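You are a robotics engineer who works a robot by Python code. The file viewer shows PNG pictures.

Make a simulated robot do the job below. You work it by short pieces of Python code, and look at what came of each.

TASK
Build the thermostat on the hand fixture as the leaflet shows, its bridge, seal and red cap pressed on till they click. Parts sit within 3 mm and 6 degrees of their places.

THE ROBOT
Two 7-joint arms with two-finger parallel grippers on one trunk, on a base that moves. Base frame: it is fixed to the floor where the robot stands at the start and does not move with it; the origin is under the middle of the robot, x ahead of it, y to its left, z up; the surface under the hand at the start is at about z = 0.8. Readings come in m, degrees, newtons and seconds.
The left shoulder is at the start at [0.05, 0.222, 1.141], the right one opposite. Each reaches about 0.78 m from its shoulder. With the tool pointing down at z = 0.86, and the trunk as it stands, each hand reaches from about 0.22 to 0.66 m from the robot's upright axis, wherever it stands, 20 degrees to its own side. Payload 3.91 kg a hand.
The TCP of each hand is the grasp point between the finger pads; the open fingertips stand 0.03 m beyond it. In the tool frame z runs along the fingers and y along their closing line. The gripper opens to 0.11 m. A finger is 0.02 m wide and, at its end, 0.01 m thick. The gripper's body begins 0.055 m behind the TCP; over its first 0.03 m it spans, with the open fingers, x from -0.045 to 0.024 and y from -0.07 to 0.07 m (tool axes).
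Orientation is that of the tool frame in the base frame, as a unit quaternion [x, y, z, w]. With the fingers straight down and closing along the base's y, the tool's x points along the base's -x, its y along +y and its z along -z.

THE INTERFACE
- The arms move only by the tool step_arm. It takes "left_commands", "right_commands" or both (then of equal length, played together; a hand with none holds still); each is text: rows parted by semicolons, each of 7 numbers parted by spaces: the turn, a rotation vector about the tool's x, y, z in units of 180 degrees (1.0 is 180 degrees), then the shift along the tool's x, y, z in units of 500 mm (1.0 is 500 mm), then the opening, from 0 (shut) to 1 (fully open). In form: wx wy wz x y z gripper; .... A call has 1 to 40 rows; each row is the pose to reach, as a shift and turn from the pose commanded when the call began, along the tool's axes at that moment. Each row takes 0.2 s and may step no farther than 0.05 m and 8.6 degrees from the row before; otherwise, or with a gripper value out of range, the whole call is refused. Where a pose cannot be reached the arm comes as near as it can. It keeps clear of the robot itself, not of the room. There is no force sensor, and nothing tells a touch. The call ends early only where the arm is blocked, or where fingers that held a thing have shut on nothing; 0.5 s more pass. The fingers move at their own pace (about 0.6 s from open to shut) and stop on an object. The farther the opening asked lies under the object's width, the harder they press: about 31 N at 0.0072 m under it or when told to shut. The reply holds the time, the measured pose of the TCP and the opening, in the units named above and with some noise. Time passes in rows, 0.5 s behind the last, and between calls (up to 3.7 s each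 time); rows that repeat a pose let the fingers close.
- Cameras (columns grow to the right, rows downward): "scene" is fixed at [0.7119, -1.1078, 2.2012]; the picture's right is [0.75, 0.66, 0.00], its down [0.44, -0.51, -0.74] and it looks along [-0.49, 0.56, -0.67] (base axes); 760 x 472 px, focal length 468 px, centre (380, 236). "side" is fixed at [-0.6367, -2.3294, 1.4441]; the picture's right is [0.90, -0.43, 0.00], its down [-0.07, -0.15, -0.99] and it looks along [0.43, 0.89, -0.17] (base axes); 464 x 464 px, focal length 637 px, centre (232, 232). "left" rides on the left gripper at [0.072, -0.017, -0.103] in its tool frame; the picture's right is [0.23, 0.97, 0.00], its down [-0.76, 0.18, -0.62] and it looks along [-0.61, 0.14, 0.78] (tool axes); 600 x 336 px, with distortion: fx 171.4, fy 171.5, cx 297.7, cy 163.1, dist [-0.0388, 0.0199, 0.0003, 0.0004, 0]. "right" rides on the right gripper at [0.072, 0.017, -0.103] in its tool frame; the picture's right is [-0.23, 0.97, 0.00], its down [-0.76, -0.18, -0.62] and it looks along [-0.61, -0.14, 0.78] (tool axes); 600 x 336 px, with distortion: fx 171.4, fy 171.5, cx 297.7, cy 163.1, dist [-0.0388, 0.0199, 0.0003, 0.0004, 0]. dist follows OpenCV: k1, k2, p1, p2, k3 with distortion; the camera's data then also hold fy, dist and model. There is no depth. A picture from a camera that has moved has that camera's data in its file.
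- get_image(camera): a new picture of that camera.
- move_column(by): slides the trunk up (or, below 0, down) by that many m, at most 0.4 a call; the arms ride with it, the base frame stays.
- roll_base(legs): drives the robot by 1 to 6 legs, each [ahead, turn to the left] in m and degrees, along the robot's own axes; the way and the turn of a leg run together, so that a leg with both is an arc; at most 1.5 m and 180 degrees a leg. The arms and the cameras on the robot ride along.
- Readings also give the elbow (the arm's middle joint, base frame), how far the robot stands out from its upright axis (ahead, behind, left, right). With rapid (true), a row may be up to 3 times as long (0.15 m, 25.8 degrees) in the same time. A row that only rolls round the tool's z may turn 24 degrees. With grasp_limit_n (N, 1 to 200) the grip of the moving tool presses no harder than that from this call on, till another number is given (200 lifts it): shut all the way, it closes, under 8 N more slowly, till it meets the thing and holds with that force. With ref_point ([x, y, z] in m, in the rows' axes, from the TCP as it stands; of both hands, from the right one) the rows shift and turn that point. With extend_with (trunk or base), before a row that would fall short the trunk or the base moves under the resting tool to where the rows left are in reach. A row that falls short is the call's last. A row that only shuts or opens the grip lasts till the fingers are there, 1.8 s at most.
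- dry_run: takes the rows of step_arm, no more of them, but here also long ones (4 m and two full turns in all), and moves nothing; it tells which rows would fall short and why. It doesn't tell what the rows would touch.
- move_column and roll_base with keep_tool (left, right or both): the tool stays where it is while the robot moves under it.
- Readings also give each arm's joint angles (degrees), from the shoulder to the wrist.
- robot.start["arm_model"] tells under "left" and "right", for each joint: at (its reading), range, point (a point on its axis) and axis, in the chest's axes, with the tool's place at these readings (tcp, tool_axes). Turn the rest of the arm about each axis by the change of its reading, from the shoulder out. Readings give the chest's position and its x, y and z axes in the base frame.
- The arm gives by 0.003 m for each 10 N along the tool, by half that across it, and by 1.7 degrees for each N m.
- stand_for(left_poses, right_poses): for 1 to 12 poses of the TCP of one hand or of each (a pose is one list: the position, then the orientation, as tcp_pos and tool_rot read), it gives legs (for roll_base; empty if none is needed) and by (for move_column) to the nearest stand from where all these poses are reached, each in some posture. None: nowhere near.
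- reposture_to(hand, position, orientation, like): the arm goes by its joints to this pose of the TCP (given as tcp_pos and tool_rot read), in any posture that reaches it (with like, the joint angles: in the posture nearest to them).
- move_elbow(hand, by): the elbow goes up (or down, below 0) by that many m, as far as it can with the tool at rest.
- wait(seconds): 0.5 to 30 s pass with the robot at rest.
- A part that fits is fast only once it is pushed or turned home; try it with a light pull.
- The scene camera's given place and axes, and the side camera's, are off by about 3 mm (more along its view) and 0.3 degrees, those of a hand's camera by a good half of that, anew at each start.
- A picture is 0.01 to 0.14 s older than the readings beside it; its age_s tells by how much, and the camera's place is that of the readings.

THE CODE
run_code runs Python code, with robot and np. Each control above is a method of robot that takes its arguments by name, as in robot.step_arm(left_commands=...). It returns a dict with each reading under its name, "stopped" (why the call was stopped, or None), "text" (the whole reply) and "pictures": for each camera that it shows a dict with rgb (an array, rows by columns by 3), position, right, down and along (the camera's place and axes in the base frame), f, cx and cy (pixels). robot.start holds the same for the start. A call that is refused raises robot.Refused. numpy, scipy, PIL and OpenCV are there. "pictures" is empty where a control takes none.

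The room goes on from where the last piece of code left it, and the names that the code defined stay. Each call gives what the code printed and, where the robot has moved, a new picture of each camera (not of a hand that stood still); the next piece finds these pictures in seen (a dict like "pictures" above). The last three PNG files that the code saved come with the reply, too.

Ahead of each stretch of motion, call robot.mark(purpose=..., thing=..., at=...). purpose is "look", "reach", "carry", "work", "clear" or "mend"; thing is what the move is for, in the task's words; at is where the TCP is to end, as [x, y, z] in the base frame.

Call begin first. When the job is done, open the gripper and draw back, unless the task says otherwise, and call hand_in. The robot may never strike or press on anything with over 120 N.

Request:
begin()

```text
The code runs in /workdir/runs/start0.
time: 0.0
left_tcp_pos: [0.4204, 0.3066, 1.159]
left_tool_rot: [0.0, 1.0, -0.001, 0.0]
left_finger_gap: 0.1098
left_joint angles: [-26.5, 133.8, 39.1, 92.8, 128.5, -91.8, 28.1]
left_elbow: [0.1606, 0.4276, 1.3256]
right_tcp_pos: [0.3894, -0.1055, 1.1553]
right_tool_rot: [0.0, 1.0, 0.0, 0.0]
right_finger_gap: 0.11
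right_joint angles: [104.8, 29.4, -69.0, 98.6, -71.3, 115.2, -104.1]
right_elbow: [0.305, -0.3511, 1.2164]
trunk travel left (down, up): [-0.383, 0.099]
robot x, y, heading: [0.0001, 0.0025, -0.0]
stands out: [0.467, 0.293, 0.502, 0.42]
chest position: [0.0007, 0.0004, 1.1411]
chest axes: [[1.0, 0.0, 0.0], [0.0, 1.0, 0.0], [0.0, 0.0, 1.0]]
at 0 s; pictures: scene, right, left, side
```

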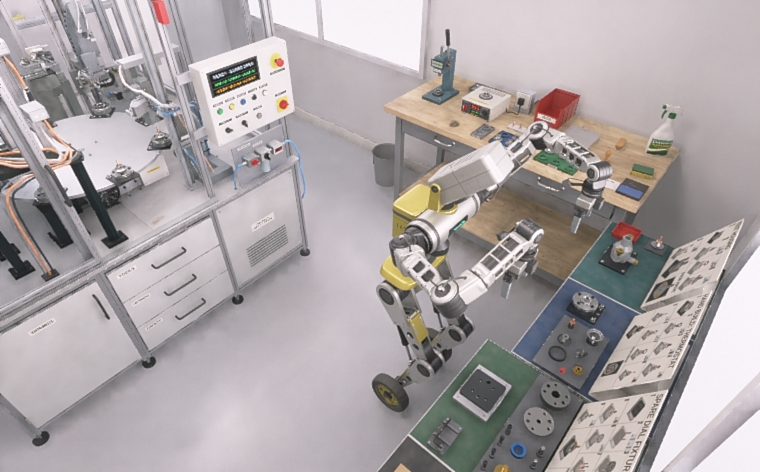

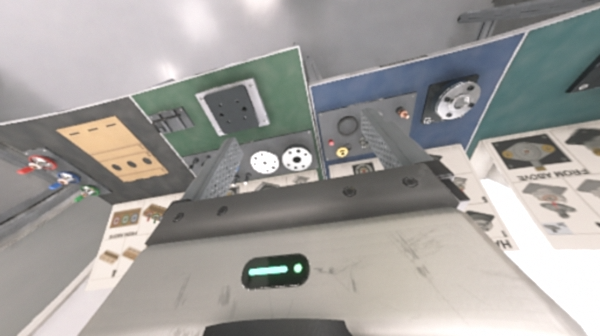

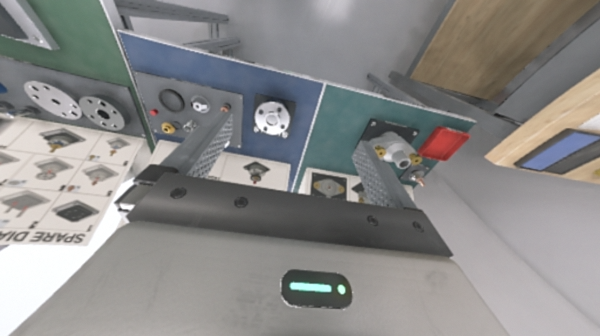

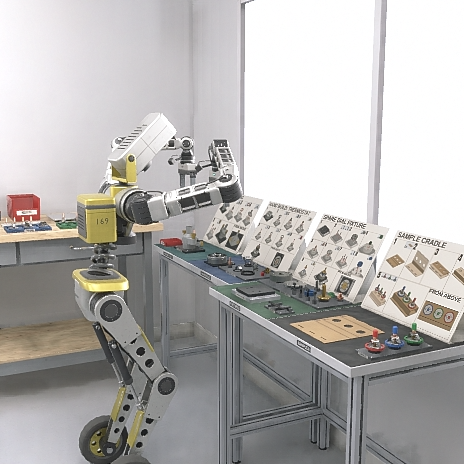

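```python
from PIL import Image
import cv2, os
print(os.getcwd())
print(robot.start.keys())
P=robot.start['pictures']
for k,v in P.items():
    print(k,{a:(b if a!='rgb' else b.shape) for a,b in v.items()})
def crop(img,box,s,name):
    x0,y0,x1,y1=box
    im=Image.fromarray(img[y0:y1,x0:x1]).resize((int((x1-x0)*s),int((y1-y0)*s)),Image.LANCZOS); im.save(name)
crop(P['scene']['rgb'],(500,220,760,440),5,'a.png')
crop(P['side']['rgb'],(170,180,350,320),7,'b.png')
print(robot.start['arm_model'])
```

```text
/workdir/runs/start0
dict_keys(['stopped', 'text', 'time', 'left_tcp_pos', 'left_tool_rot', 'left_finger_gap', 'left_joint angles', 'left_elbow', 'right_tcp_pos', 'right_tool_rot', 'right_finger_gap', 'right_joint angles', 'right_elbow', 'trunk travel left (down, up)', 'robot x, y, heading', 'stands out', 'chest position', 'chest axes', 'pictures', 'arm_model'])
scene {'position': array([ 0.7119, -1.1078,  2.2012]), 'right': array([0.7545, 0.6563, 0.    ]), 'down': array([ 0.4396, -0.5054, -0.7425]), 'along': array([-0.4873,  0.5602, -0.6698]), 'f': 468.0, 'cx': 380.0, 'cy': 236.0, 'age_s': 0.04, 'rgb': (472, 760, 3)}
right {'position': array([ 0.3169, -0.0893,  1.2582]), 'right': array([ 2.276e-01,  9.738e-01, -7.000e-04]), 'down': array([ 0.7615, -0.1775,  0.6234]), 'along': array([ 0.607 , -0.1424, -0.7819]), 'f': 171.4, 'cx': 297.7, 'cy': 163.1, 'fy': 171.5, 'dist': array([-0.0388,  0.0199,  0.0003,  0.0004,  0.    ]), 'model': 'radial', 'age_s': 0.036, 'rgb': (336, 600, 3)}
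left {'position': array([0.3485, 0.2912, 1.262 ]), 'right': array([-0.2266,  0.974 , -0.    ]), 'down': array([0.7612, 0.177 , 0.624 ]), 'along': array([ 0.6077,  0.1414, -0.7815]), 'f': 171.4, 'cx': 297.7, 'cy': 163.1, 'fy': 171.5, 'dist': array([-0.0388,  0.0199,  0.0003,  0.0004,  0.    ]), 'model': 'radial', 'age_s': 0.053, 'rgb': (336, 600, 3)}
side {'position': array([-0.6367, -2.3294,  1.4441]), 'right': array([ 0.9008, -0.4342,  0.    ]), 'down': array([-0.0733, -0.1521, -0.9856]), 'along': array([ 0.428 ,  0.8879, -0.1688]), 'f': 637.4, 'cx': 232.0, 'cy': 232.0, 'age_s': 0.044, 'rgb': (464, 464, 3)}
{'left': {'at': [-26.47, 133.79, 39.07, 92.82, 128.46, -91.75, 28.12], 'range': [[-66.0, 170.0], [-23.0, 147.0], [-147.0, 147.0], [2.0, 144.0], [-164.0, 164.0], [-115.0, 115.0], [-172.0, 172.0]], 'point': [[0.05, 0.1578, 0.0], [0.05, 0.2222, 0.0], [0.0775, 0.2867, 0.0553], [0.1597, 0.4284, 0.1856], [0.248, 0.3989, 0.2008], [0.4207, 0.3067, 0.2068], [0.4207, 0.3067, 0.1518]], 'axis': [[0.0, -1.0, 0.0], [0.8952, 0.0, -0.4457], [-0.3084, -0.7219, -0.6195], [0.3143, 0.5373, -0.7826], [-0.8815, 0.4711, -0.0306], [-0.4714, -0.8819, -0.0001], [-0.0001, -0.0001, 1.0]], 'slides': [False, False, False, False, False, False, False], 'tcp': [0.4207, 0.3067, 0.0168], 'tool_axes': [[-1.0, 0.0, -0.0001], [0.0, 1.0, 0.0001], [0.0001, 0.0001, -1.0]]}, 'right': {'at': [104.81, 29.36, -68.98, 98.57, -71.34, 115.16, -104.13], 'range': [[-66.0, 170.0], [-23.0, 147.0], [-147.0, 147.0], [2.0, 144.0], [-164.0, 164.0], [-115.0, 115.0], [-172.0, 172.0]], 'point': [[0.05, -0.1578, 0.0], [0.05, -0.2222, 0.0], [0.1252, -0.266, 0.0199], [0.3078, -0.3519, 0.0756], [0.3459, -0.2783, 0.1206], [0.3892, -0.1064, 0.2038], [0.3892, -0.1064, 0.1488]], 'axis': [[0.0, -1.0, 0.0], [0.2556, 0.0, -0.9668], [0.8426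, -0.4904, 0.2228], [-0.4086, -0.3126, 0.8575], [0.2214, 0.8776, 0.4253], [-0.9697, 0.2445, 0.0003], [-0.0002, 0.0002, -1.0]], 'slides': [False, False, False, False, False, False, False], 'tcp': [0.3892, -0.1064, 0.0138], 'tool_axes': [[-1.0, 0.0004, 0.0002], [0.0004, 1.0, 0.0002], [-0.0002, 0.0002, -1.0]]}}
at 0 s; pictures: a.png, b.png
```

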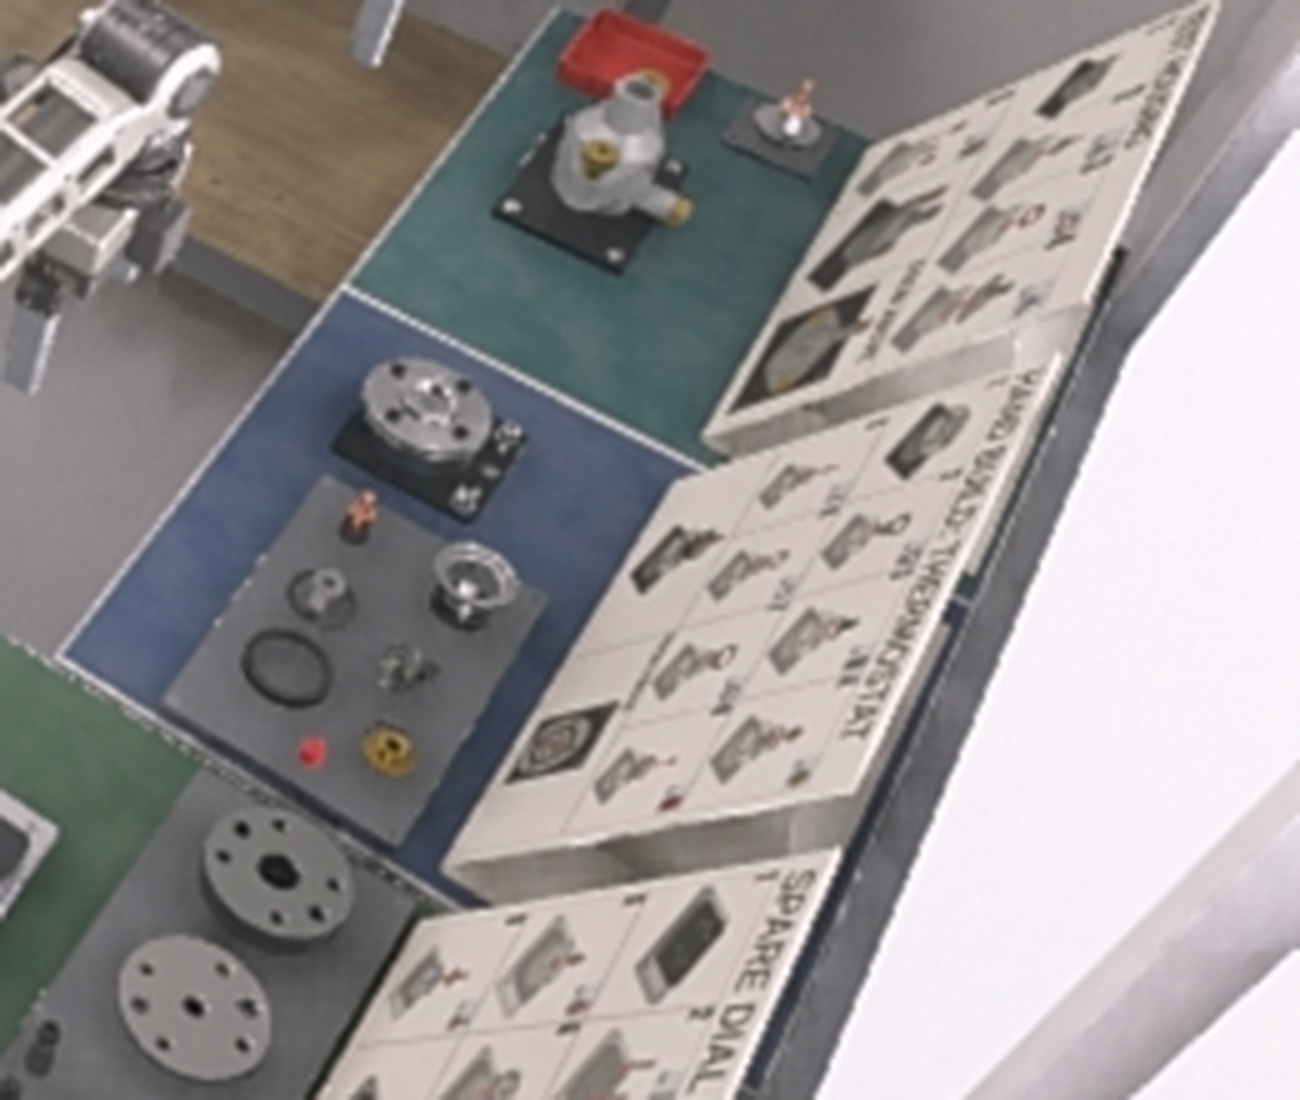

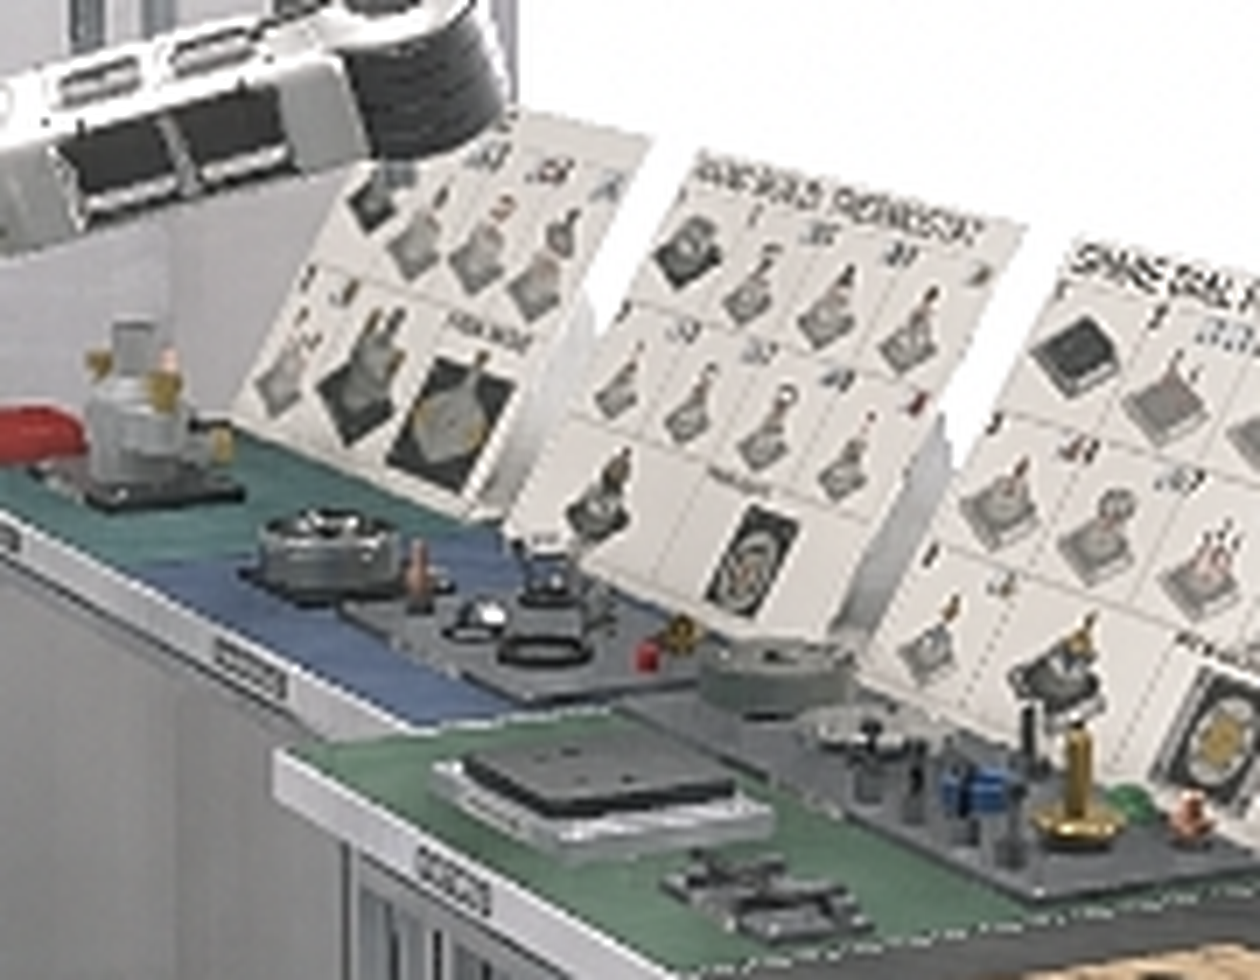

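```python
from scipy.spatial.transform import Rotation as Rot
def Rcam(c): return np.array([c['right'],c['down'],c['along']]).T
def Kd(c):
    K=np.array([[c['f'],0,c['cx']],[0,c.get('fy',c['f']),c['cy']],[0,0,1.]]); d=np.array(c.get('dist',np.zeros(5)),float); return K,d
def ray(c,u,v):
    K,d=Kd(c); p=cv2.undistortPoints(np.array([[[u,v]]],float),K,d)[0,0]
    r=Rcam(c)@np.array([p[0],p[1],1]); return r/np.linalg.norm(r)
def proj(c,P):
    P=np.asarray(P,float); sh=P.shape[:-1]; q=(P.reshape(-1,3)-c['position'])@Rcam(c)
    K,d=Kd(c); x=q[:,0]/q[:,2]; y=q[:,1]/q[:,2]; r2=x*x+y*y
    k=1+d[0]*r2+d[1]*r2**2+d[4]*r2**3
    xd=x*k+2*d[2]*x*y+d[3]*(r2+2*x*x); yd=y*k+d[2]*(r2+2*y*y)+2*d[3]*x*y
    o=np.stack([K[0,0]*xd+K[0,2],K[1,1]*yd+K[1,2]],1); o[q[:,2]<=0.005]=-1e4
    return o.reshape(*sh,2)
def onz(c,u,v,z):
    r=ray(c,u,v); return c['position']+r*(z-c['position'][2])/r[2]
def tri(obs):
    A=np.zeros((3,3));b=np.zeros(3)
    for c,u,v in obs:
        r=ray(c,u,v);M=np.eye(3)-np.outer(r,r);A+=M;b+=M@c['position']
    p=np.linalg.solve(A,b); return p,[np.round(proj(c,p)-[u,v],1) for c,u,v in obs]
def rect(c,o,ex,ey,w,h,img=None):
    j,i=np.meshgrid(np.arange(w),np.arange(h)); Pp=np.array(o)+j[...,None]*np.array(ex)+i[...,None]*np.array(ey)
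    m=proj(c,Pp).astype(np.float32); return cv2.remap(c['rgb'] if img is None else img,m[...,0],m[...,1],cv2.INTER_CUBIC)
def avg(cam,n=8):
    L=[robot.get_image(camera=cam)['pictures'][cam] for _ in range(n)]
    c=dict(L[-1]); c['rgb']=np.clip(np.mean([l['rgb'].astype(float) for l in L],0)+.5,0,255).astype(np.uint8)
    for k in ['position','right','down','along']: c[k]=np.mean([l[k] for l in L],0)
    return c
S0=avg('scene');D0=avg('side');L0=avg('left');R0=avg('right')
print(tri([(S0,500+312/5,220+752/5),(D0,170+647/7,180+657/7),(L0,153,113),(R0,331,143)]))
print(tri([(S0,500+388/5,220+750/5),(D0,170+680/7,180+634/7),(L0,168,127),(R0,342,152)]))
crop(L0['rgb'],(110,50,330,210),6,'a.png')
crop(R0['rgb'],(300,50,520,210),6,'b.png')
crop(S0['rgb'],(520,280,640,400),9,'c.png')
```

```text
(array([ 0.60647872, -0.05296683,  0.82028812]), [array([ 0.6, -1.3]), array([1.1, 0.7]), array([-1.2, -1.9]), array([0.6, 0.4])])
(array([ 0.64396015, -0.0223478 ,  0.82334648]), [array([ 0.2, -1. ]), array([0.7, 0.8]), array([-1.4, -0.6]), array([0.9, 0.1])])
at 0 s; pictures: a.png, b.png, c.png
```

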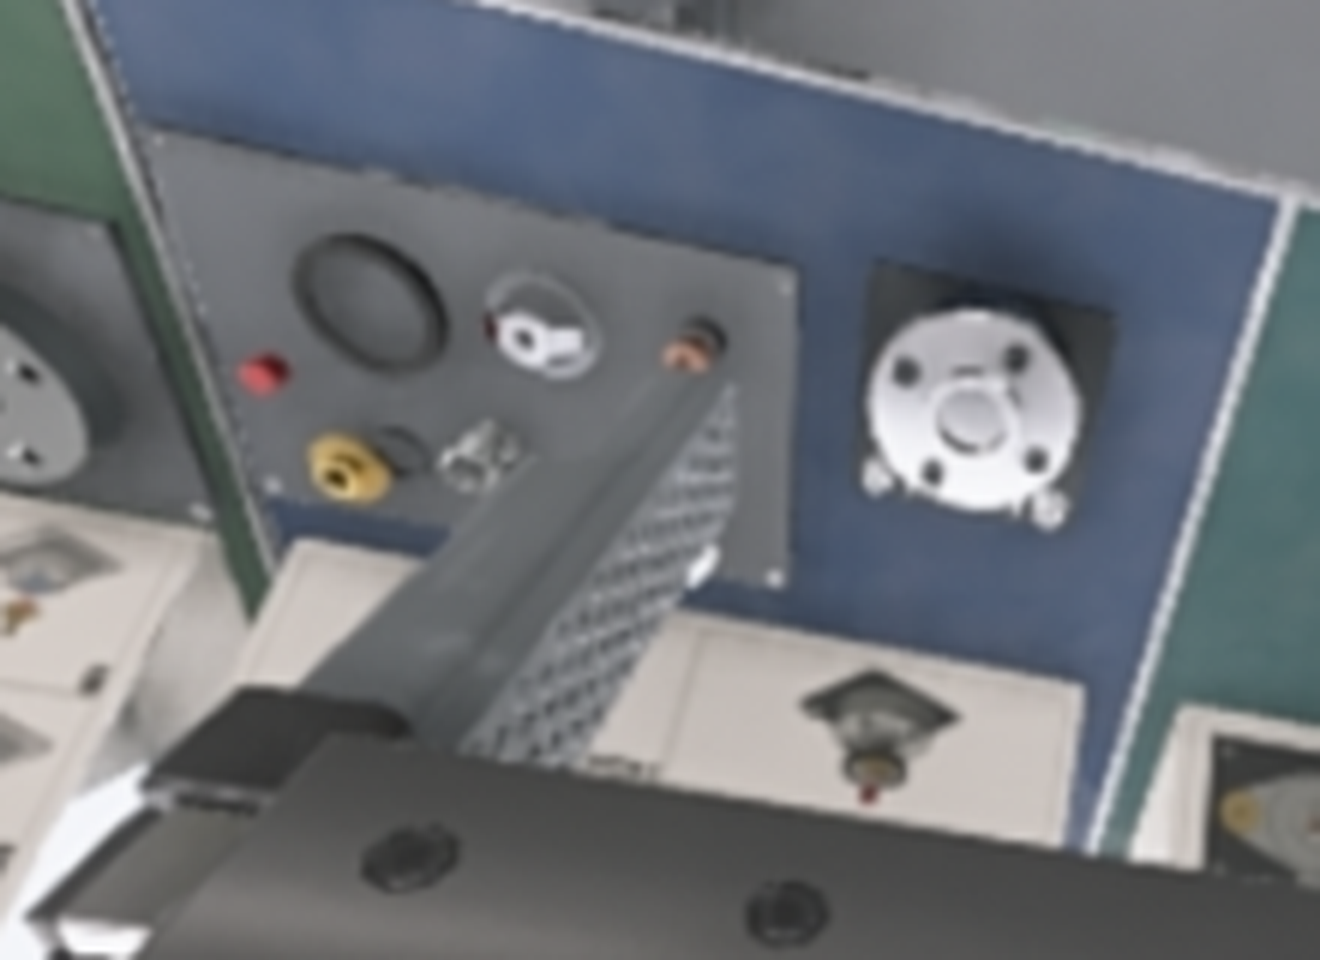

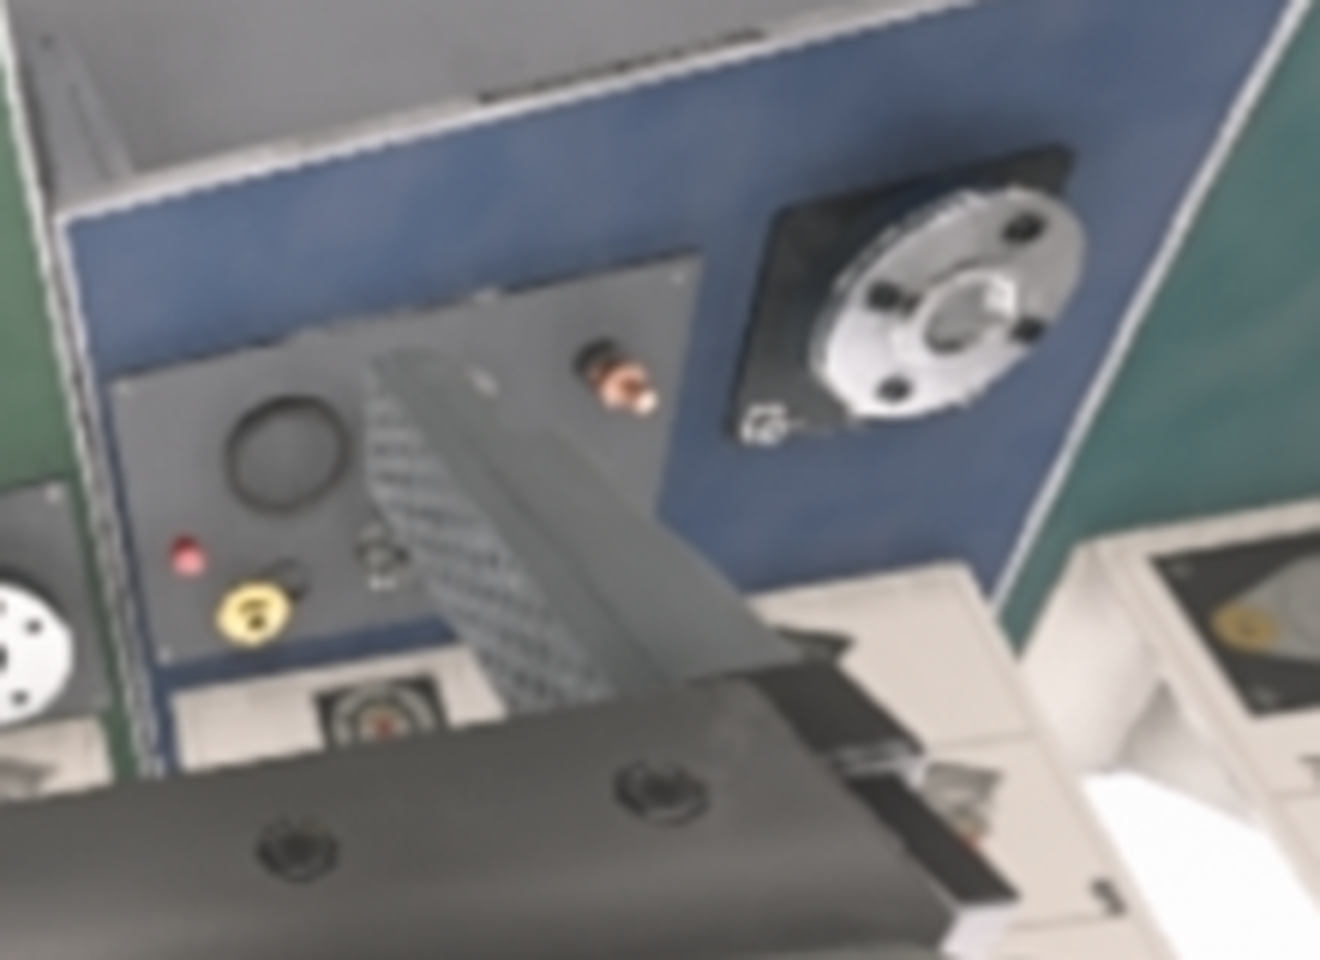

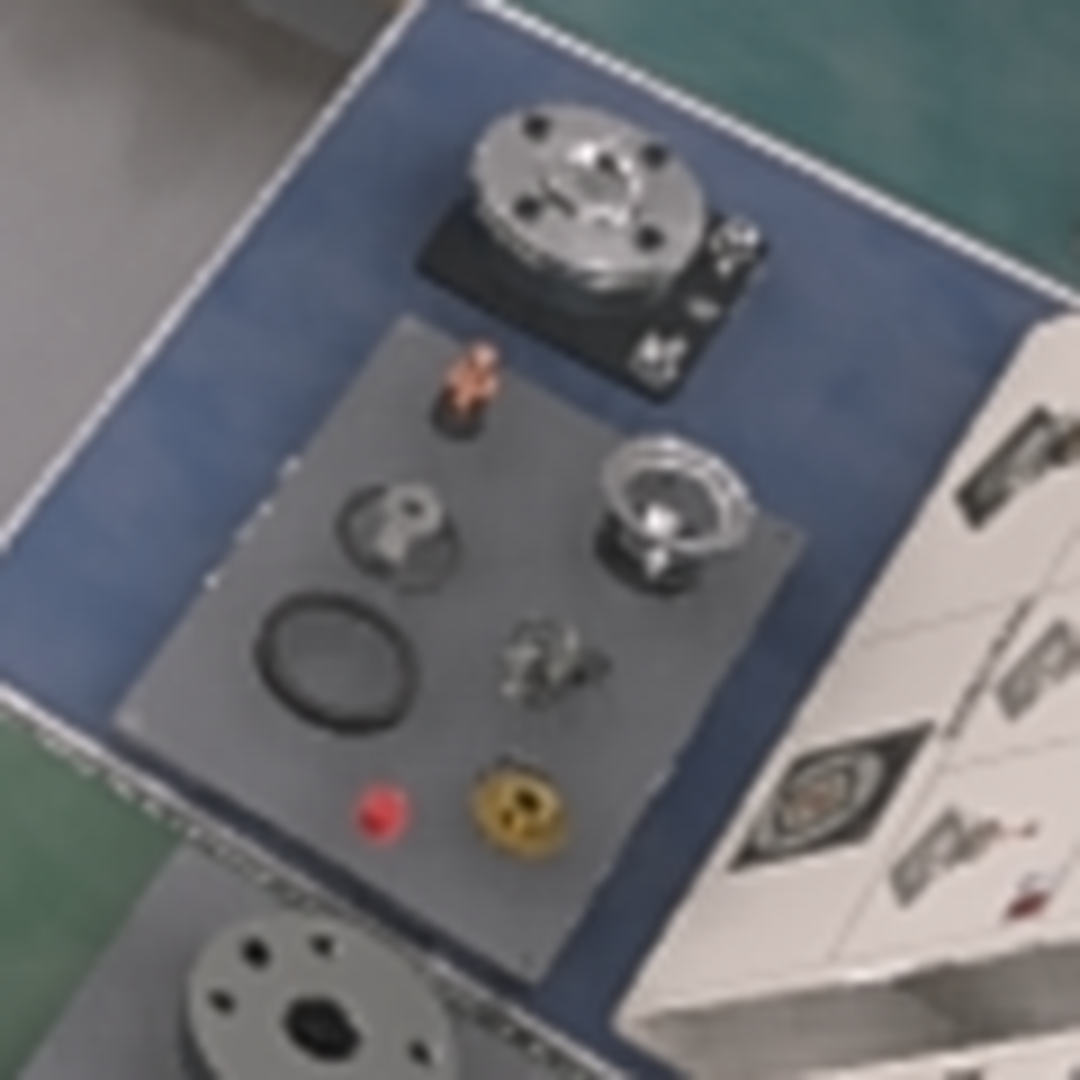

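```python
s=lambda x,y:(S0,500+x/5-.5,220+y/5-.5)
d=lambda x,y:(D0,170+x/7-.5,180+y/7-.5)
l=lambda x,y:(L0,110+x/6-.5,50+y/6-.5)
r=lambda x,y:(R0,300+x/6-.5,50+y/6-.5)
s9=lambda x,y:(S0,520+x/9-.5,280+y/9-.5)
np.set_printoptions(precision=4,suppress=True)
print('TL',tri([s(1062,350),d(697,147)]))
print('TR',tri([s(858,790),d(1030,222)]))
print('BL',tri([s(677,481),d(503,530),l(1085,685),r(965,562)]))
print('BR',tri([s(442,865),l(297,538),r(172,693)]))
print('tray',tri([s9(410,315),l(797,268),r(700,255)]))
print('tray',tri([s9(112,718),l(138,125),r(108,378)]))
print('tray',tri([s9(808,535),l(787,590)]))
print('tray',tri([s9(535,985),l(265,495),r(157,668)]))
print('holes')
print(tri([s9(537,127),l(1017,358),r(1022,228)]))
print(tri([s9(528,207),l(907,371),r(884,297)]))
print(tri([s9(650,237),l(933,471),r(895,388)]))
print(tri([s9(655,155),l(1037,460),r(1028,330)]))
def top(c,z,cx,cy,half,n=600,grid=0.01,img=None):
    st=2*half/n
    im=rect(c,[cx+half,cy+half,z],[0,-st,0],[-st,0,0],n,n,img).copy()
    if grid:
        for g in np.arange(np.ceil((cx-half)/grid)*grid,cx+half,grid):
            v=int(round((cx+half-g)/st)); cv2.line(im,(0,v),(8,v),(0,255,0),1); cv2.putText(im,'%.0f'%(g*1000),(10,v+4),0,0.4,(0,255,0),1)
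            for h in np.arange(np.ceil((cy-half)/grid)*grid,cy+half,grid):
                u=int(round((cy+half-h)/st)); cv2.circle(im,(u,v),1,(0,255,0),-1)
        for h in np.arange(np.ceil((cy-half)/grid)*grid,cy+half,grid):
            u=int(round((cy+half-h)/st)); cv2.line(im,(u,0),(u,8),(0,255,0),1); cv2.putText(im,'%.0f'%(h*1000),(u-12,20),0,0.4,(0,255,0),1)
    return im
def save(im,n): Image.fromarray(im).save(n)
save(np.hstack([top(S0,0.806,0.58,0.1,0.2,700,0.04),top(L0,0.806,0.58,0.1,0.2,700,0.04)]),'a.png')
```

```text
TL (array([0.8555, 0.3452, 1.0723]), [array([-0.6, -1.4]), array([0.8, 0.5])])
TR (array([ 0.8537, -0.0742,  1.0727]), [array([-0.8, -1.8]), array([1. , 0.5])])
BL (array([0.7059, 0.3459, 0.8123]), [array([-0.6, -1. ]), array([0.6, 1.3]), array([-0.9, -0.2]), array([2.4, 1. ])])
BR (array([ 0.705 , -0.0702,  0.8043]), [array([0.1, 0.4]), array([-0.4, -1.2]), array([0.8, 0.8])])
tray (array([0.5109, 0.1807, 0.806 ]), [array([0.1, 0.6]), array([-0.4, -0.8]), array([1.3, 0.2])])
tray (array([ 0.5098, -0.0775,  0.8079]), [array([0.4, 0.3]), array([-0.9, -2.1]), array([0.6, 0.9])])
tray (array([0.6787, 0.182 , 0.8091]), [array([ 0.8, -0.1]), array([-0.3, -0.7])])
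tray (array([ 0.6794, -0.0774,  0.8077]), [array([0.9, 0.3]), array([-0.7, -1.2]), array([0.4, 0.2])])
holes
(array([0.514 , 0.2806, 0.8404]), [array([0.5, 0.5]), array([-0.3, -1.4]), array([1.5, 0.3])])
(array([0.5298, 0.2359, 0.8411]), [array([0.7, 0.5]), array([-0.5, -1.4]), array([1.2, 0.1])])
(array([0.5738, 0.2524, 0.8417]), [array([0.4, 0.5]), array([-0.3, -1.2]), array([1.2, 0.5])])
(array([0.5579, 0.2969, 0.8422]), [array([0.5, 0.4]), array([-0.3, -1.2]), array([1.3, 0.3])])
at 0 s; pictures: a.png
```

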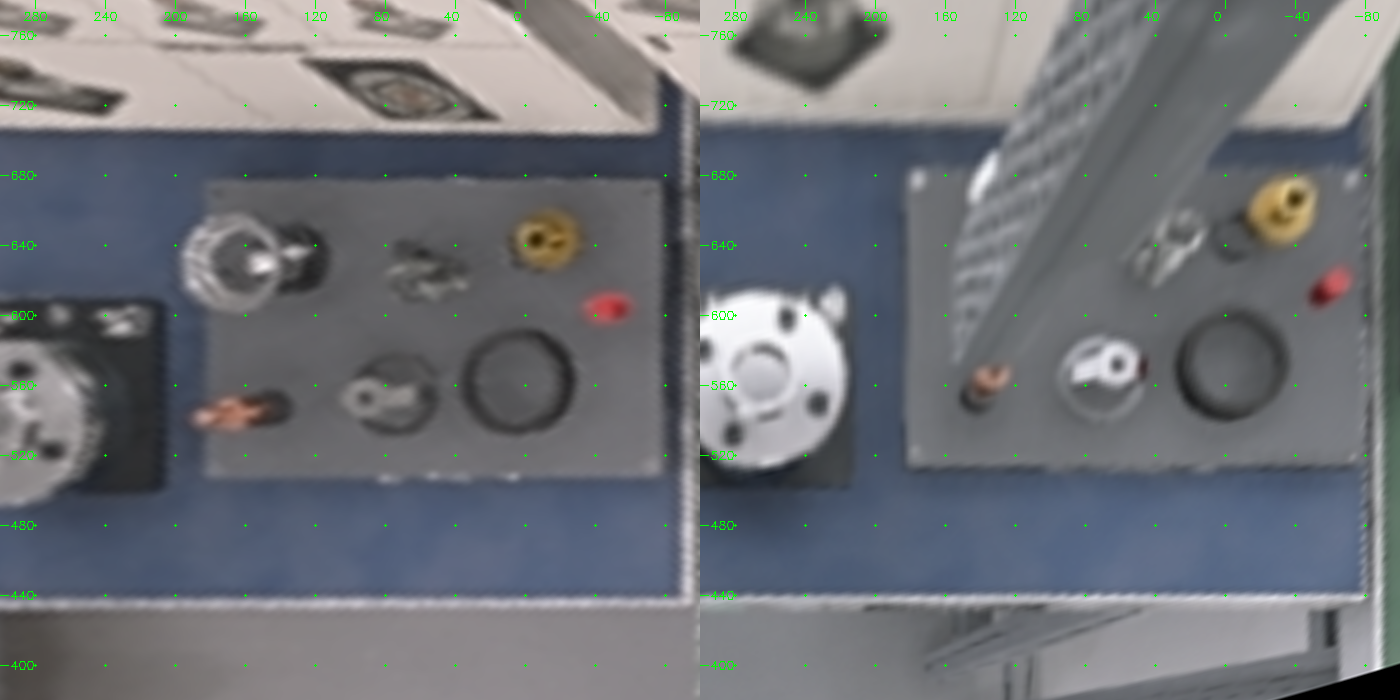

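```python
TL=np.array([0.855,0.345,1.0725]);TR=np.array([0.855,-0.073,1.0725]);BL=np.array([0.705,0.345,0.808])
def leaf(c,w=1100,box=(0,0,1,1)):
    a0,b0,a1,b1=box
    W=np.linalg.norm(TR-TL)*(a1-a0);H=np.linalg.norm(BL-TL)*(b1-b0);h=int(w*H/W)
    return rect(c,TL+(TR-TL)*a0+(BL-TL)*b0,(TR-TL)*(a1-a0)/w,(BL-TL)*(b1-b0)/h,w,h)
save(leaf(S0),'a.png');save(leaf(D0),'b.png')
crop(D0['rgb'],(200,245,280,290),16,'c.png')
```

```text
at 0 s; pictures: a.png, b.png, c.png
```

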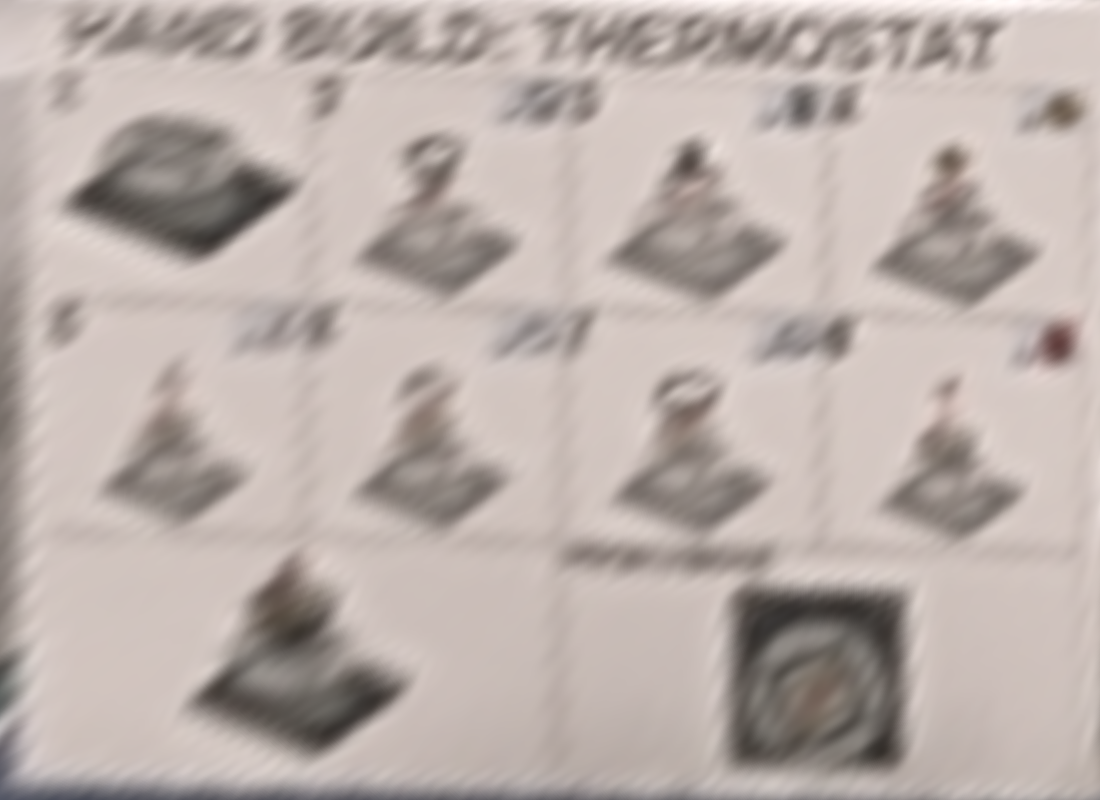

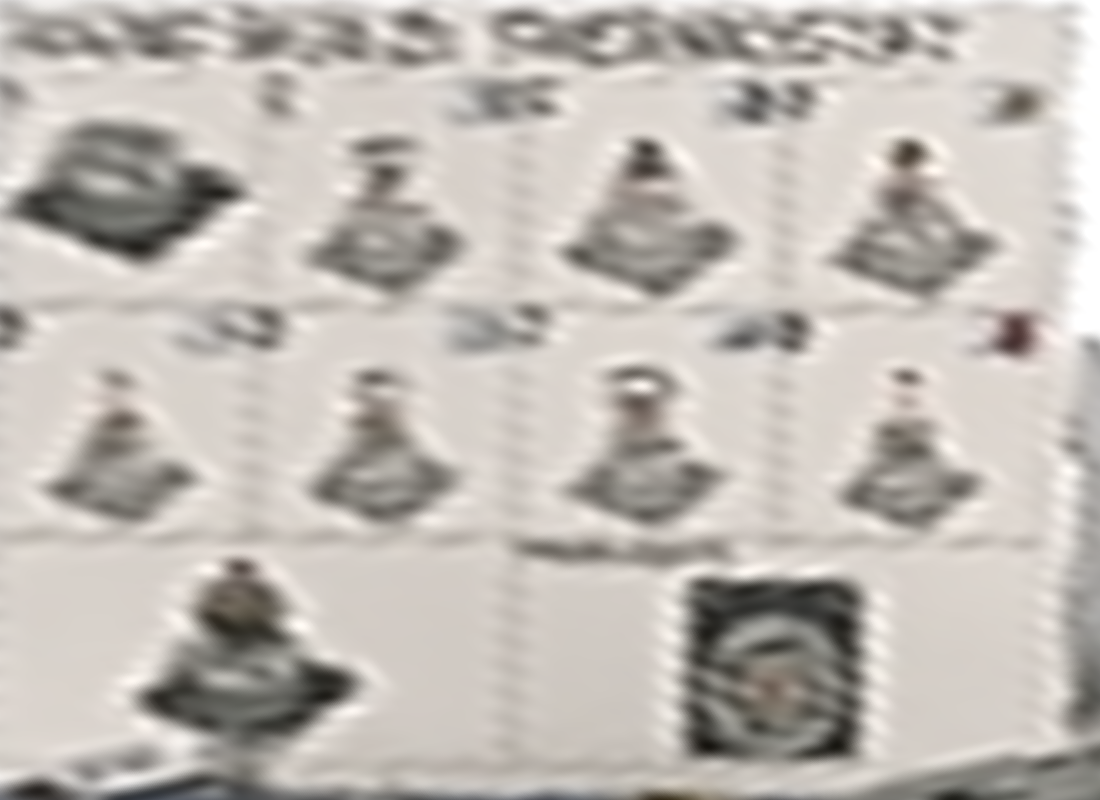

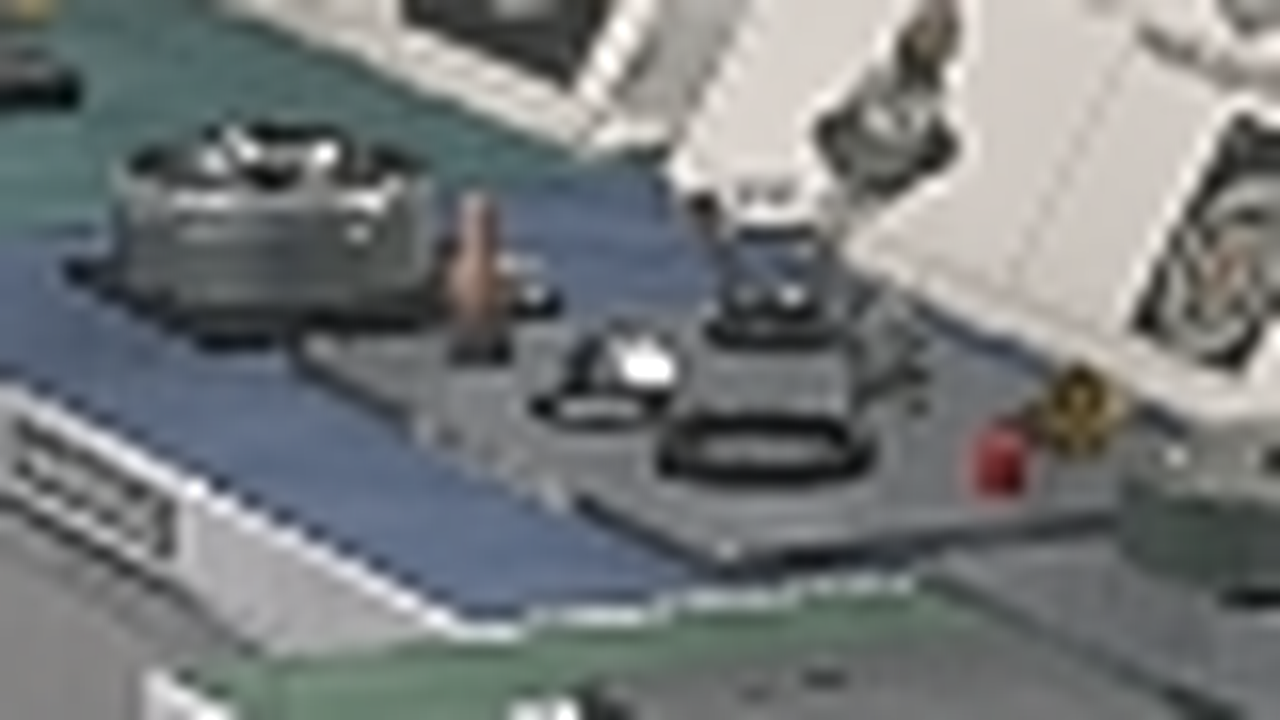

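```python
print('green table corner',onz(S0,488,339,0.8),onz(S0,378,471,0.8),'blue',onz(S0,512,351,0.8))
print('knee',tri([(S0,428,364),(D0,168,382)]))
print('wheel',onz(S0,390,392,0.11))
crop(S0['rgb'],(350,120,620,430),3.5,'a.png')
crop(D0['rgb'],(50,100,300,464),2.7,'b.png')
def Q(yaw):
    return (Rot.from_euler('z',yaw,degrees=True)*Rot.from_quat([0,1,0,0]))
pts=[[0.63,0.13,0.87],[0.63,0.05,0.85],[0.644,-0.02,0.84],[0.545,0.14,0.86],[0.606,-0.053,0.84],[0.544,0.266,0.90],[0.544,0.266,1.0],[0.63,0.13,0.97]]
for yaw in (0,20,45):
    ps=[p+list(Q(yaw).as_quat()) for p in pts]
    print(yaw,'R',robot.stand_for(right_poses=ps)['text']); print(yaw,'L',robot.stand_for(left_poses=ps)['text'])
```

```text
green table corner [ 0.3479 -0.0981  0.8   ] [ 0.3493 -0.6998  0.8   ] blue [ 0.4382 -0.0866  0.8   ]
knee (array([ 0.1414, -0.1405,  0.4685]), [array([0.3, 1.2]), array([-1.1, -0.8])])
wheel [-0.0282 -0.1828  0.11  ]
0 R legs: [[0.0, 56.3], [0.2704, 0.0], [0.0, -56.3]]
by: 0.0
0 L legs: [[0.075, 0.0], [0.0, -30.0]]
by: 0.0
20 R legs: [[0.0, 56.3], [0.2704, 0.0], [0.0, -56.3]]
by: 0.0
20 L legs: [[0.075, 0.0], [0.0, -30.0]]
by: 0.0
45 R legs: [[0.0, 56.3], [0.2704, 0.0], [0.0, -56.3]]
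by: 0.0
45 L legs: [[0.075, 0.0], [0.0, -30.0]]
by: 0.0
at 0 s; pictures: scene, side, a.png, b.png
```

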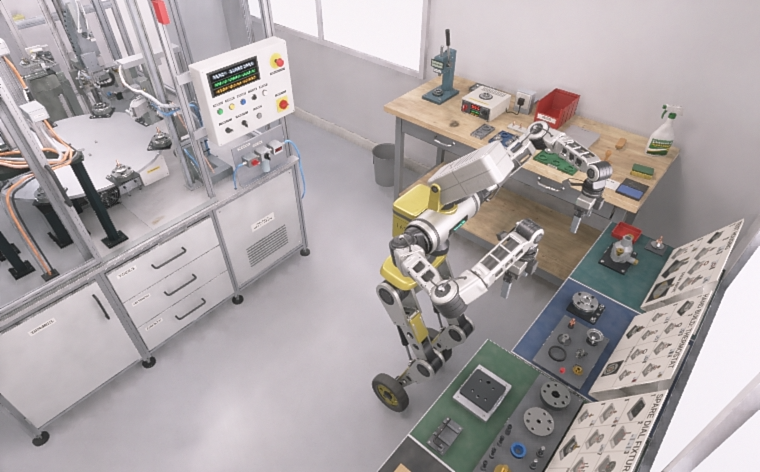

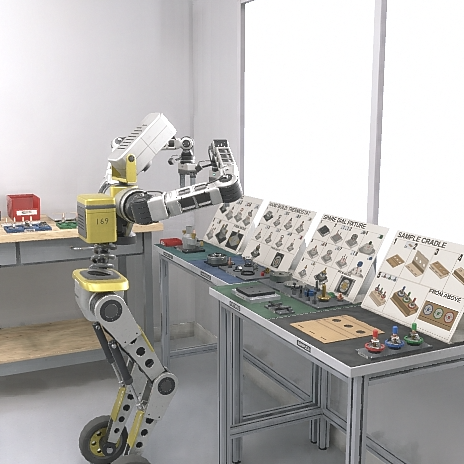

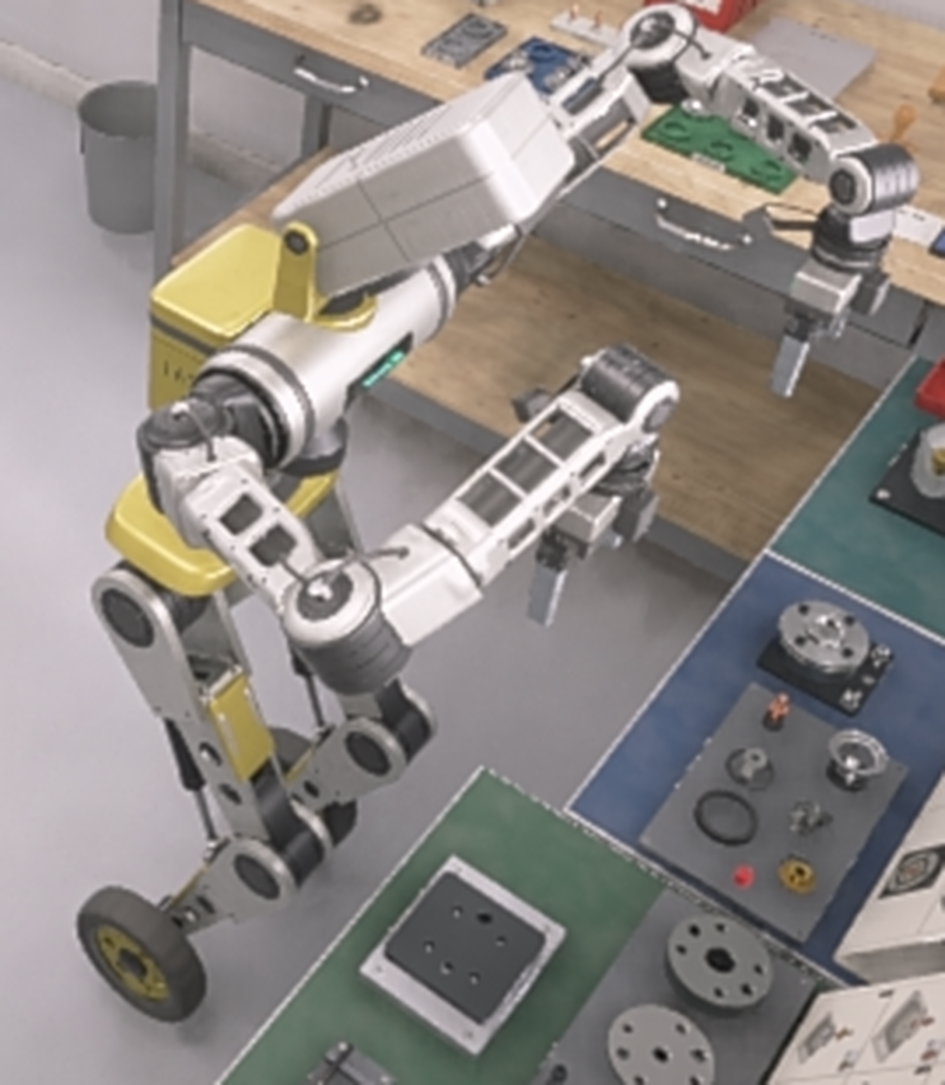

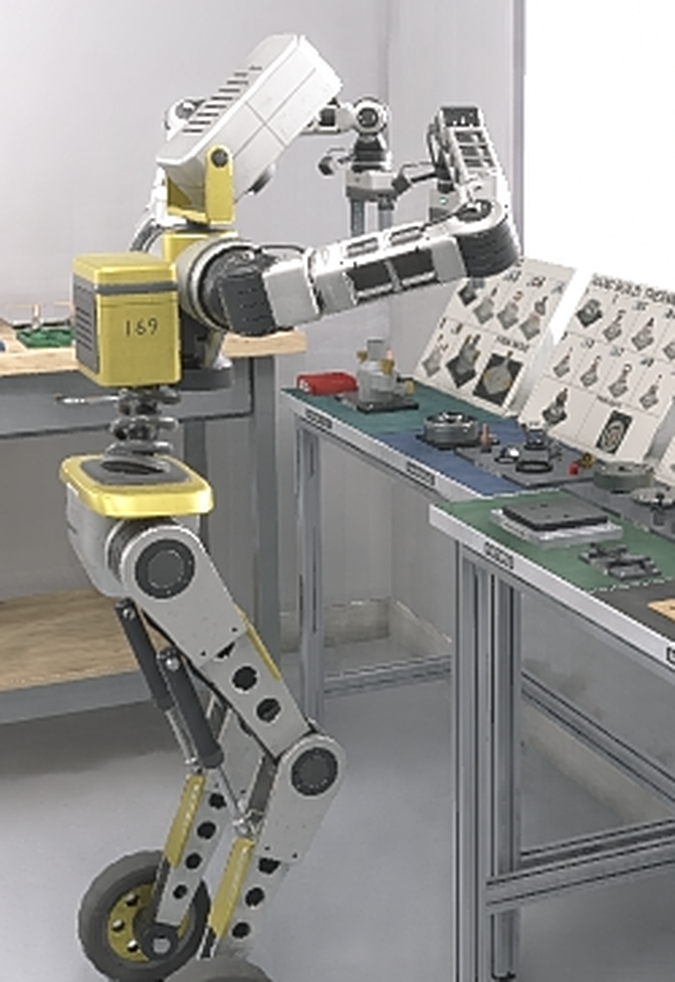

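```python
robot.mark(purpose="reach",thing="thermostat parts on the tray",at=[0.54,0.307,1.159])
o=robot.roll_base(legs=[[0.12,0]])
print(o['text'])
g=robot.get_image(camera='left'); print(g.keys()); print(g['text'])
A=np.array([robot.get_image(camera='left')['pictures']['left']['position'] for _ in range(10)]);print(A)
```

```text
time: 4.9
left_tcp_pos: [0.5153, 0.3067, 1.1592]
left_tool_rot: [0.0, 1.0, -0.001, 0.0]
left_finger_gap: 0.1098
left_joint angles: [-26.5, 133.8, 39.1, 92.8, 128.5, -91.8, 28.1]
left_elbow: [0.2545, 0.4268, 1.3259]
right_tcp_pos: [0.484, -0.1064, 1.1558]
right_tool_rot: [0.0, 1.0, 0.0, 0.0]
right_finger_gap: 0.11
right_joint angles: [104.8, 29.4, -69.0, 98.6, -71.3, 115.2, -104.1]
right_elbow: [0.4027, -0.3541, 1.2169]
trunk travel left (down, up): [-0.383, 0.099]
robot x, y, heading: [0.0948, 0.0035, -0.2]
stands out: [0.467, 0.293, 0.502, 0.42]
chest position: [0.0936, -0.0002, 1.1407]
chest axes: [[1.0, 0.0, 0.0], [0.0, 1.0, 0.0], [0.0, 0.0, 1.0]]
stopped in leg 1: the robot was blocked (the scanner: something stands in the base's way); the commanded pose is now the measured one
dict_keys(['stopped', 'text', 'taken', 'pictures'])
taken
[[0.442  0.2902 1.2621]
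 [0.442  0.2902 1.2621]
 [0.442  0.2902 1.2621]
 [0.442  0.2902 1.2621]
 [0.442  0.2902 1.2621]
 [0.442  0.2902 1.2621]
 [0.442  0.2902 1.2621]
 [0.442  0.2902 1.2621]
 [0.442  0.2902 1.2621]
 [0.442  0.2902 1.2621]]
at 5 s; pictures: scene, right, left, side
```

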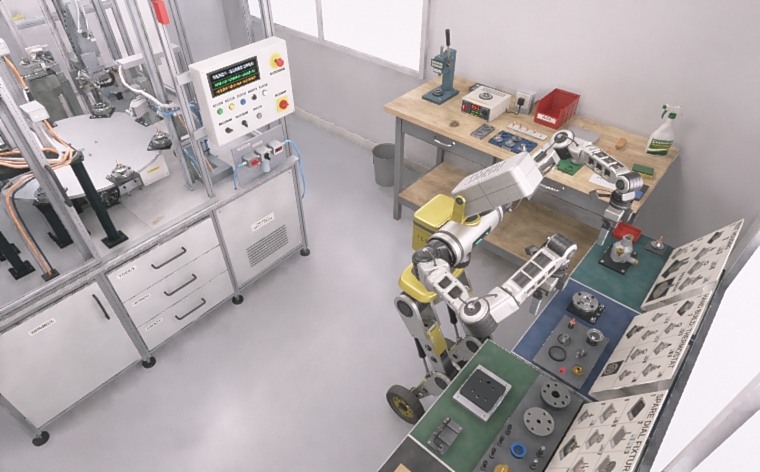

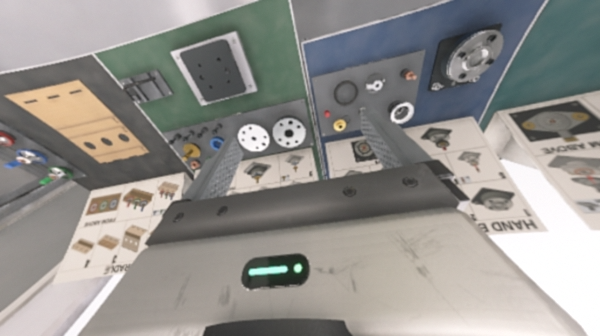

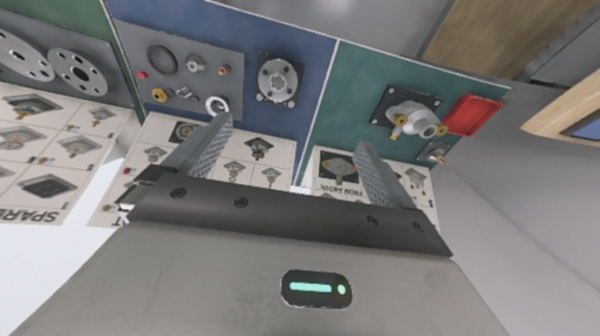

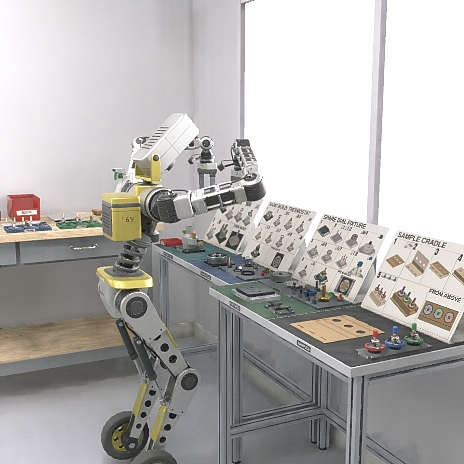

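```python
L1=avg('left');R1=avg('right')
cmd={'left':[np.array([0.5147,0.3067,1.1590]),Q(0),1.0],'right':[np.array([0.4836,-0.1064,1.1555]),Q(0),1.0]}
last=o
def path(hand,wps,step=0.04,ang=7.5):
    # wps: (pos,rot,grip[,step]) ; returns absolute rows
    p,R,g=cmd[hand]; out=[]
    for w in wps:
        p2=p if w[0] is None else np.array(w[0],float); R2=R if w[1] is None else w[1]; g2=g if w[2] is None else w[2]
        st=w[3] if len(w)>3 else step
        rv=(R.inv()*R2).as_rotvec()
        n=max(1,int(np.ceil(max(np.linalg.norm(p2-p)/st,np.degrees(np.linalg.norm(rv))/ang)-1e-6)))
        for i in range(1,n+1):
            t=i/n; out.append((p+(p2-p)*t,R*Rot.from_rotvec(rv*t),g+(g2-g)*t))
        p,R,g=p2,R2,g2
    return out
def txt(hand,rows):
    p0,R0_,_=cmd[hand]
    return '; '.join(' '.join('%.6f'%x for x in [*((R0_.inv()*R).as_rotvec()/np.pi),*(R0_.inv().apply(p-p0)/0.5),min(1,max(0,g))]) for p,R,g in rows)
def both(left,right):
    rows={h:path(h,w) for h,w in (('left',left),('right',right)) if w}
    n=max(len(v) for v in rows.values())
    for h in rows: rows[h]+= [rows[h][-1]]*(n-len(rows[h]))
    return rows
def dry(left=None,right=None):
    rows=both(left,right); print(robot.dry_run(**{h+'_commands':txt(h,v) for h,v in rows.items()})['text'])
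LOG=[]
def go(left=None,right=None,**kw):
    global last
    rows=both(left,right)
    o=robot.step_arm(**{h+'_commands':txt(h,v) for h,v in rows.items()},**kw); last=o
    for h,v in rows.items():
        cmd[h]=list(v[-1])
        p=np.array(o[h+'_tcp_pos']);R=Rot.from_quat(o[h+'_tool_rot'])
        print(h,'cmd',cmd[h][0],'err mm',np.round((p-cmd[h][0])*1000,1),'rot err',np.round(np.degrees((R*cmd[h][1].inv()).as_rotvec()),2),'gap',o[h+'_finger_gap'],'J',o[h+'_joint angles'],'elbow',o[h+'_elbow'])
    print('chest',o['chest position'],'t',o['time'])
    if o['stopped'] or 'short' in o['text']: print('STOPPED',o['text'])
    LOG.append(({h:list(cmd[h]) for h in cmd},{k:v for k,v in o.items() if k!='pictures'}))
    return o
def QP(yaw,pitch,roll=0):
    return Rot.from_euler('z',yaw,degrees=True)*Rot.from_euler('y',-pitch,degrees=True)*Rot.from_quat([0,1,0,0])*Rot.from_euler('z',roll,degrees=True)
for p in pts:
    print(p); dry(left=[([p[0],p[1],0.97],Q(0),1),(p,Q(0),1)])
crop(L1['rgb'],(120,20,310,140),7,'a.png')
crop(R1['rgb'],(310,20,510,150),6.5,'b.png')
```

```text
[0.63, 0.13, 0.87]
left hand would fall short: row 6, 7, 8, 9, 10, 11 (row 6: joint 1, 2 at its end (1 is at the shoulder); short by 0.007 m and 0.0 degrees; another posture of the arm reaches the last pose; with extend_with the robot looks for a place from which the rows are in reach)
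[0.63, 0.05, 0.85]
left hand would fall short: row 6, 7, 8, 9, 10, 11, 12 (row 6: joint 1, 2 at its end (1 is at the shoulder); short by 0.03 m and 0.0 degrees; another posture of the arm reaches the last pose; with extend_with the robot looks for a place from which the rows are in reach)
[0.644, -0.02, 0.84]
left hand would fall short: row 5, 6, 7, 8, 9, 10, 11, 12, 13, 14 (row 5: joint 1, 2 at its end (1 is at the shoulder); short by 0.012 m and 0.0 degrees; another posture of the arm reaches the last pose; with extend_with the robot looks for a place from which the rows are in reach)
[0.545, 0.14, 0.86]
left hand would fall short: row 8, 9, 10 (row 8: joint 1, 2 at its end (1 is at the shoulder); short by 0.037 m and 0.0 degrees; another posture of the arm reaches the last pose; with extend_with the robot looks for a place from which the rows are in reach)
[0.606, -0.053, 0.84]
left hand would fall short: row 6, 7, 8, 9, 10, 11, 12, 13, 14, 15 (row 6: joint 1, 2 at its end (1 is at the shoulder); short by 0.034 m and 0.0 degrees; another posture of the arm reaches the last pose; with extend_with the robot looks for a place from which the rows are in reach)
[0.544, 0.266, 0.9]
every row is in reach
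[0.544, 0.266, 1.0]
every row is in reach
[0.63, 0.13, 0.97]
left hand would fall short: row 6, 7, 8, 9 (row 6: joint 1, 2 at its end (1 is at the shoulder); short by 0.007 m and 0.0 degrees; another posture of the arm reaches the last pose; with extend_with the robot looks for a place from which the rows are in reach)
at 5 s; pictures: scene, side, a.png, b.png
```

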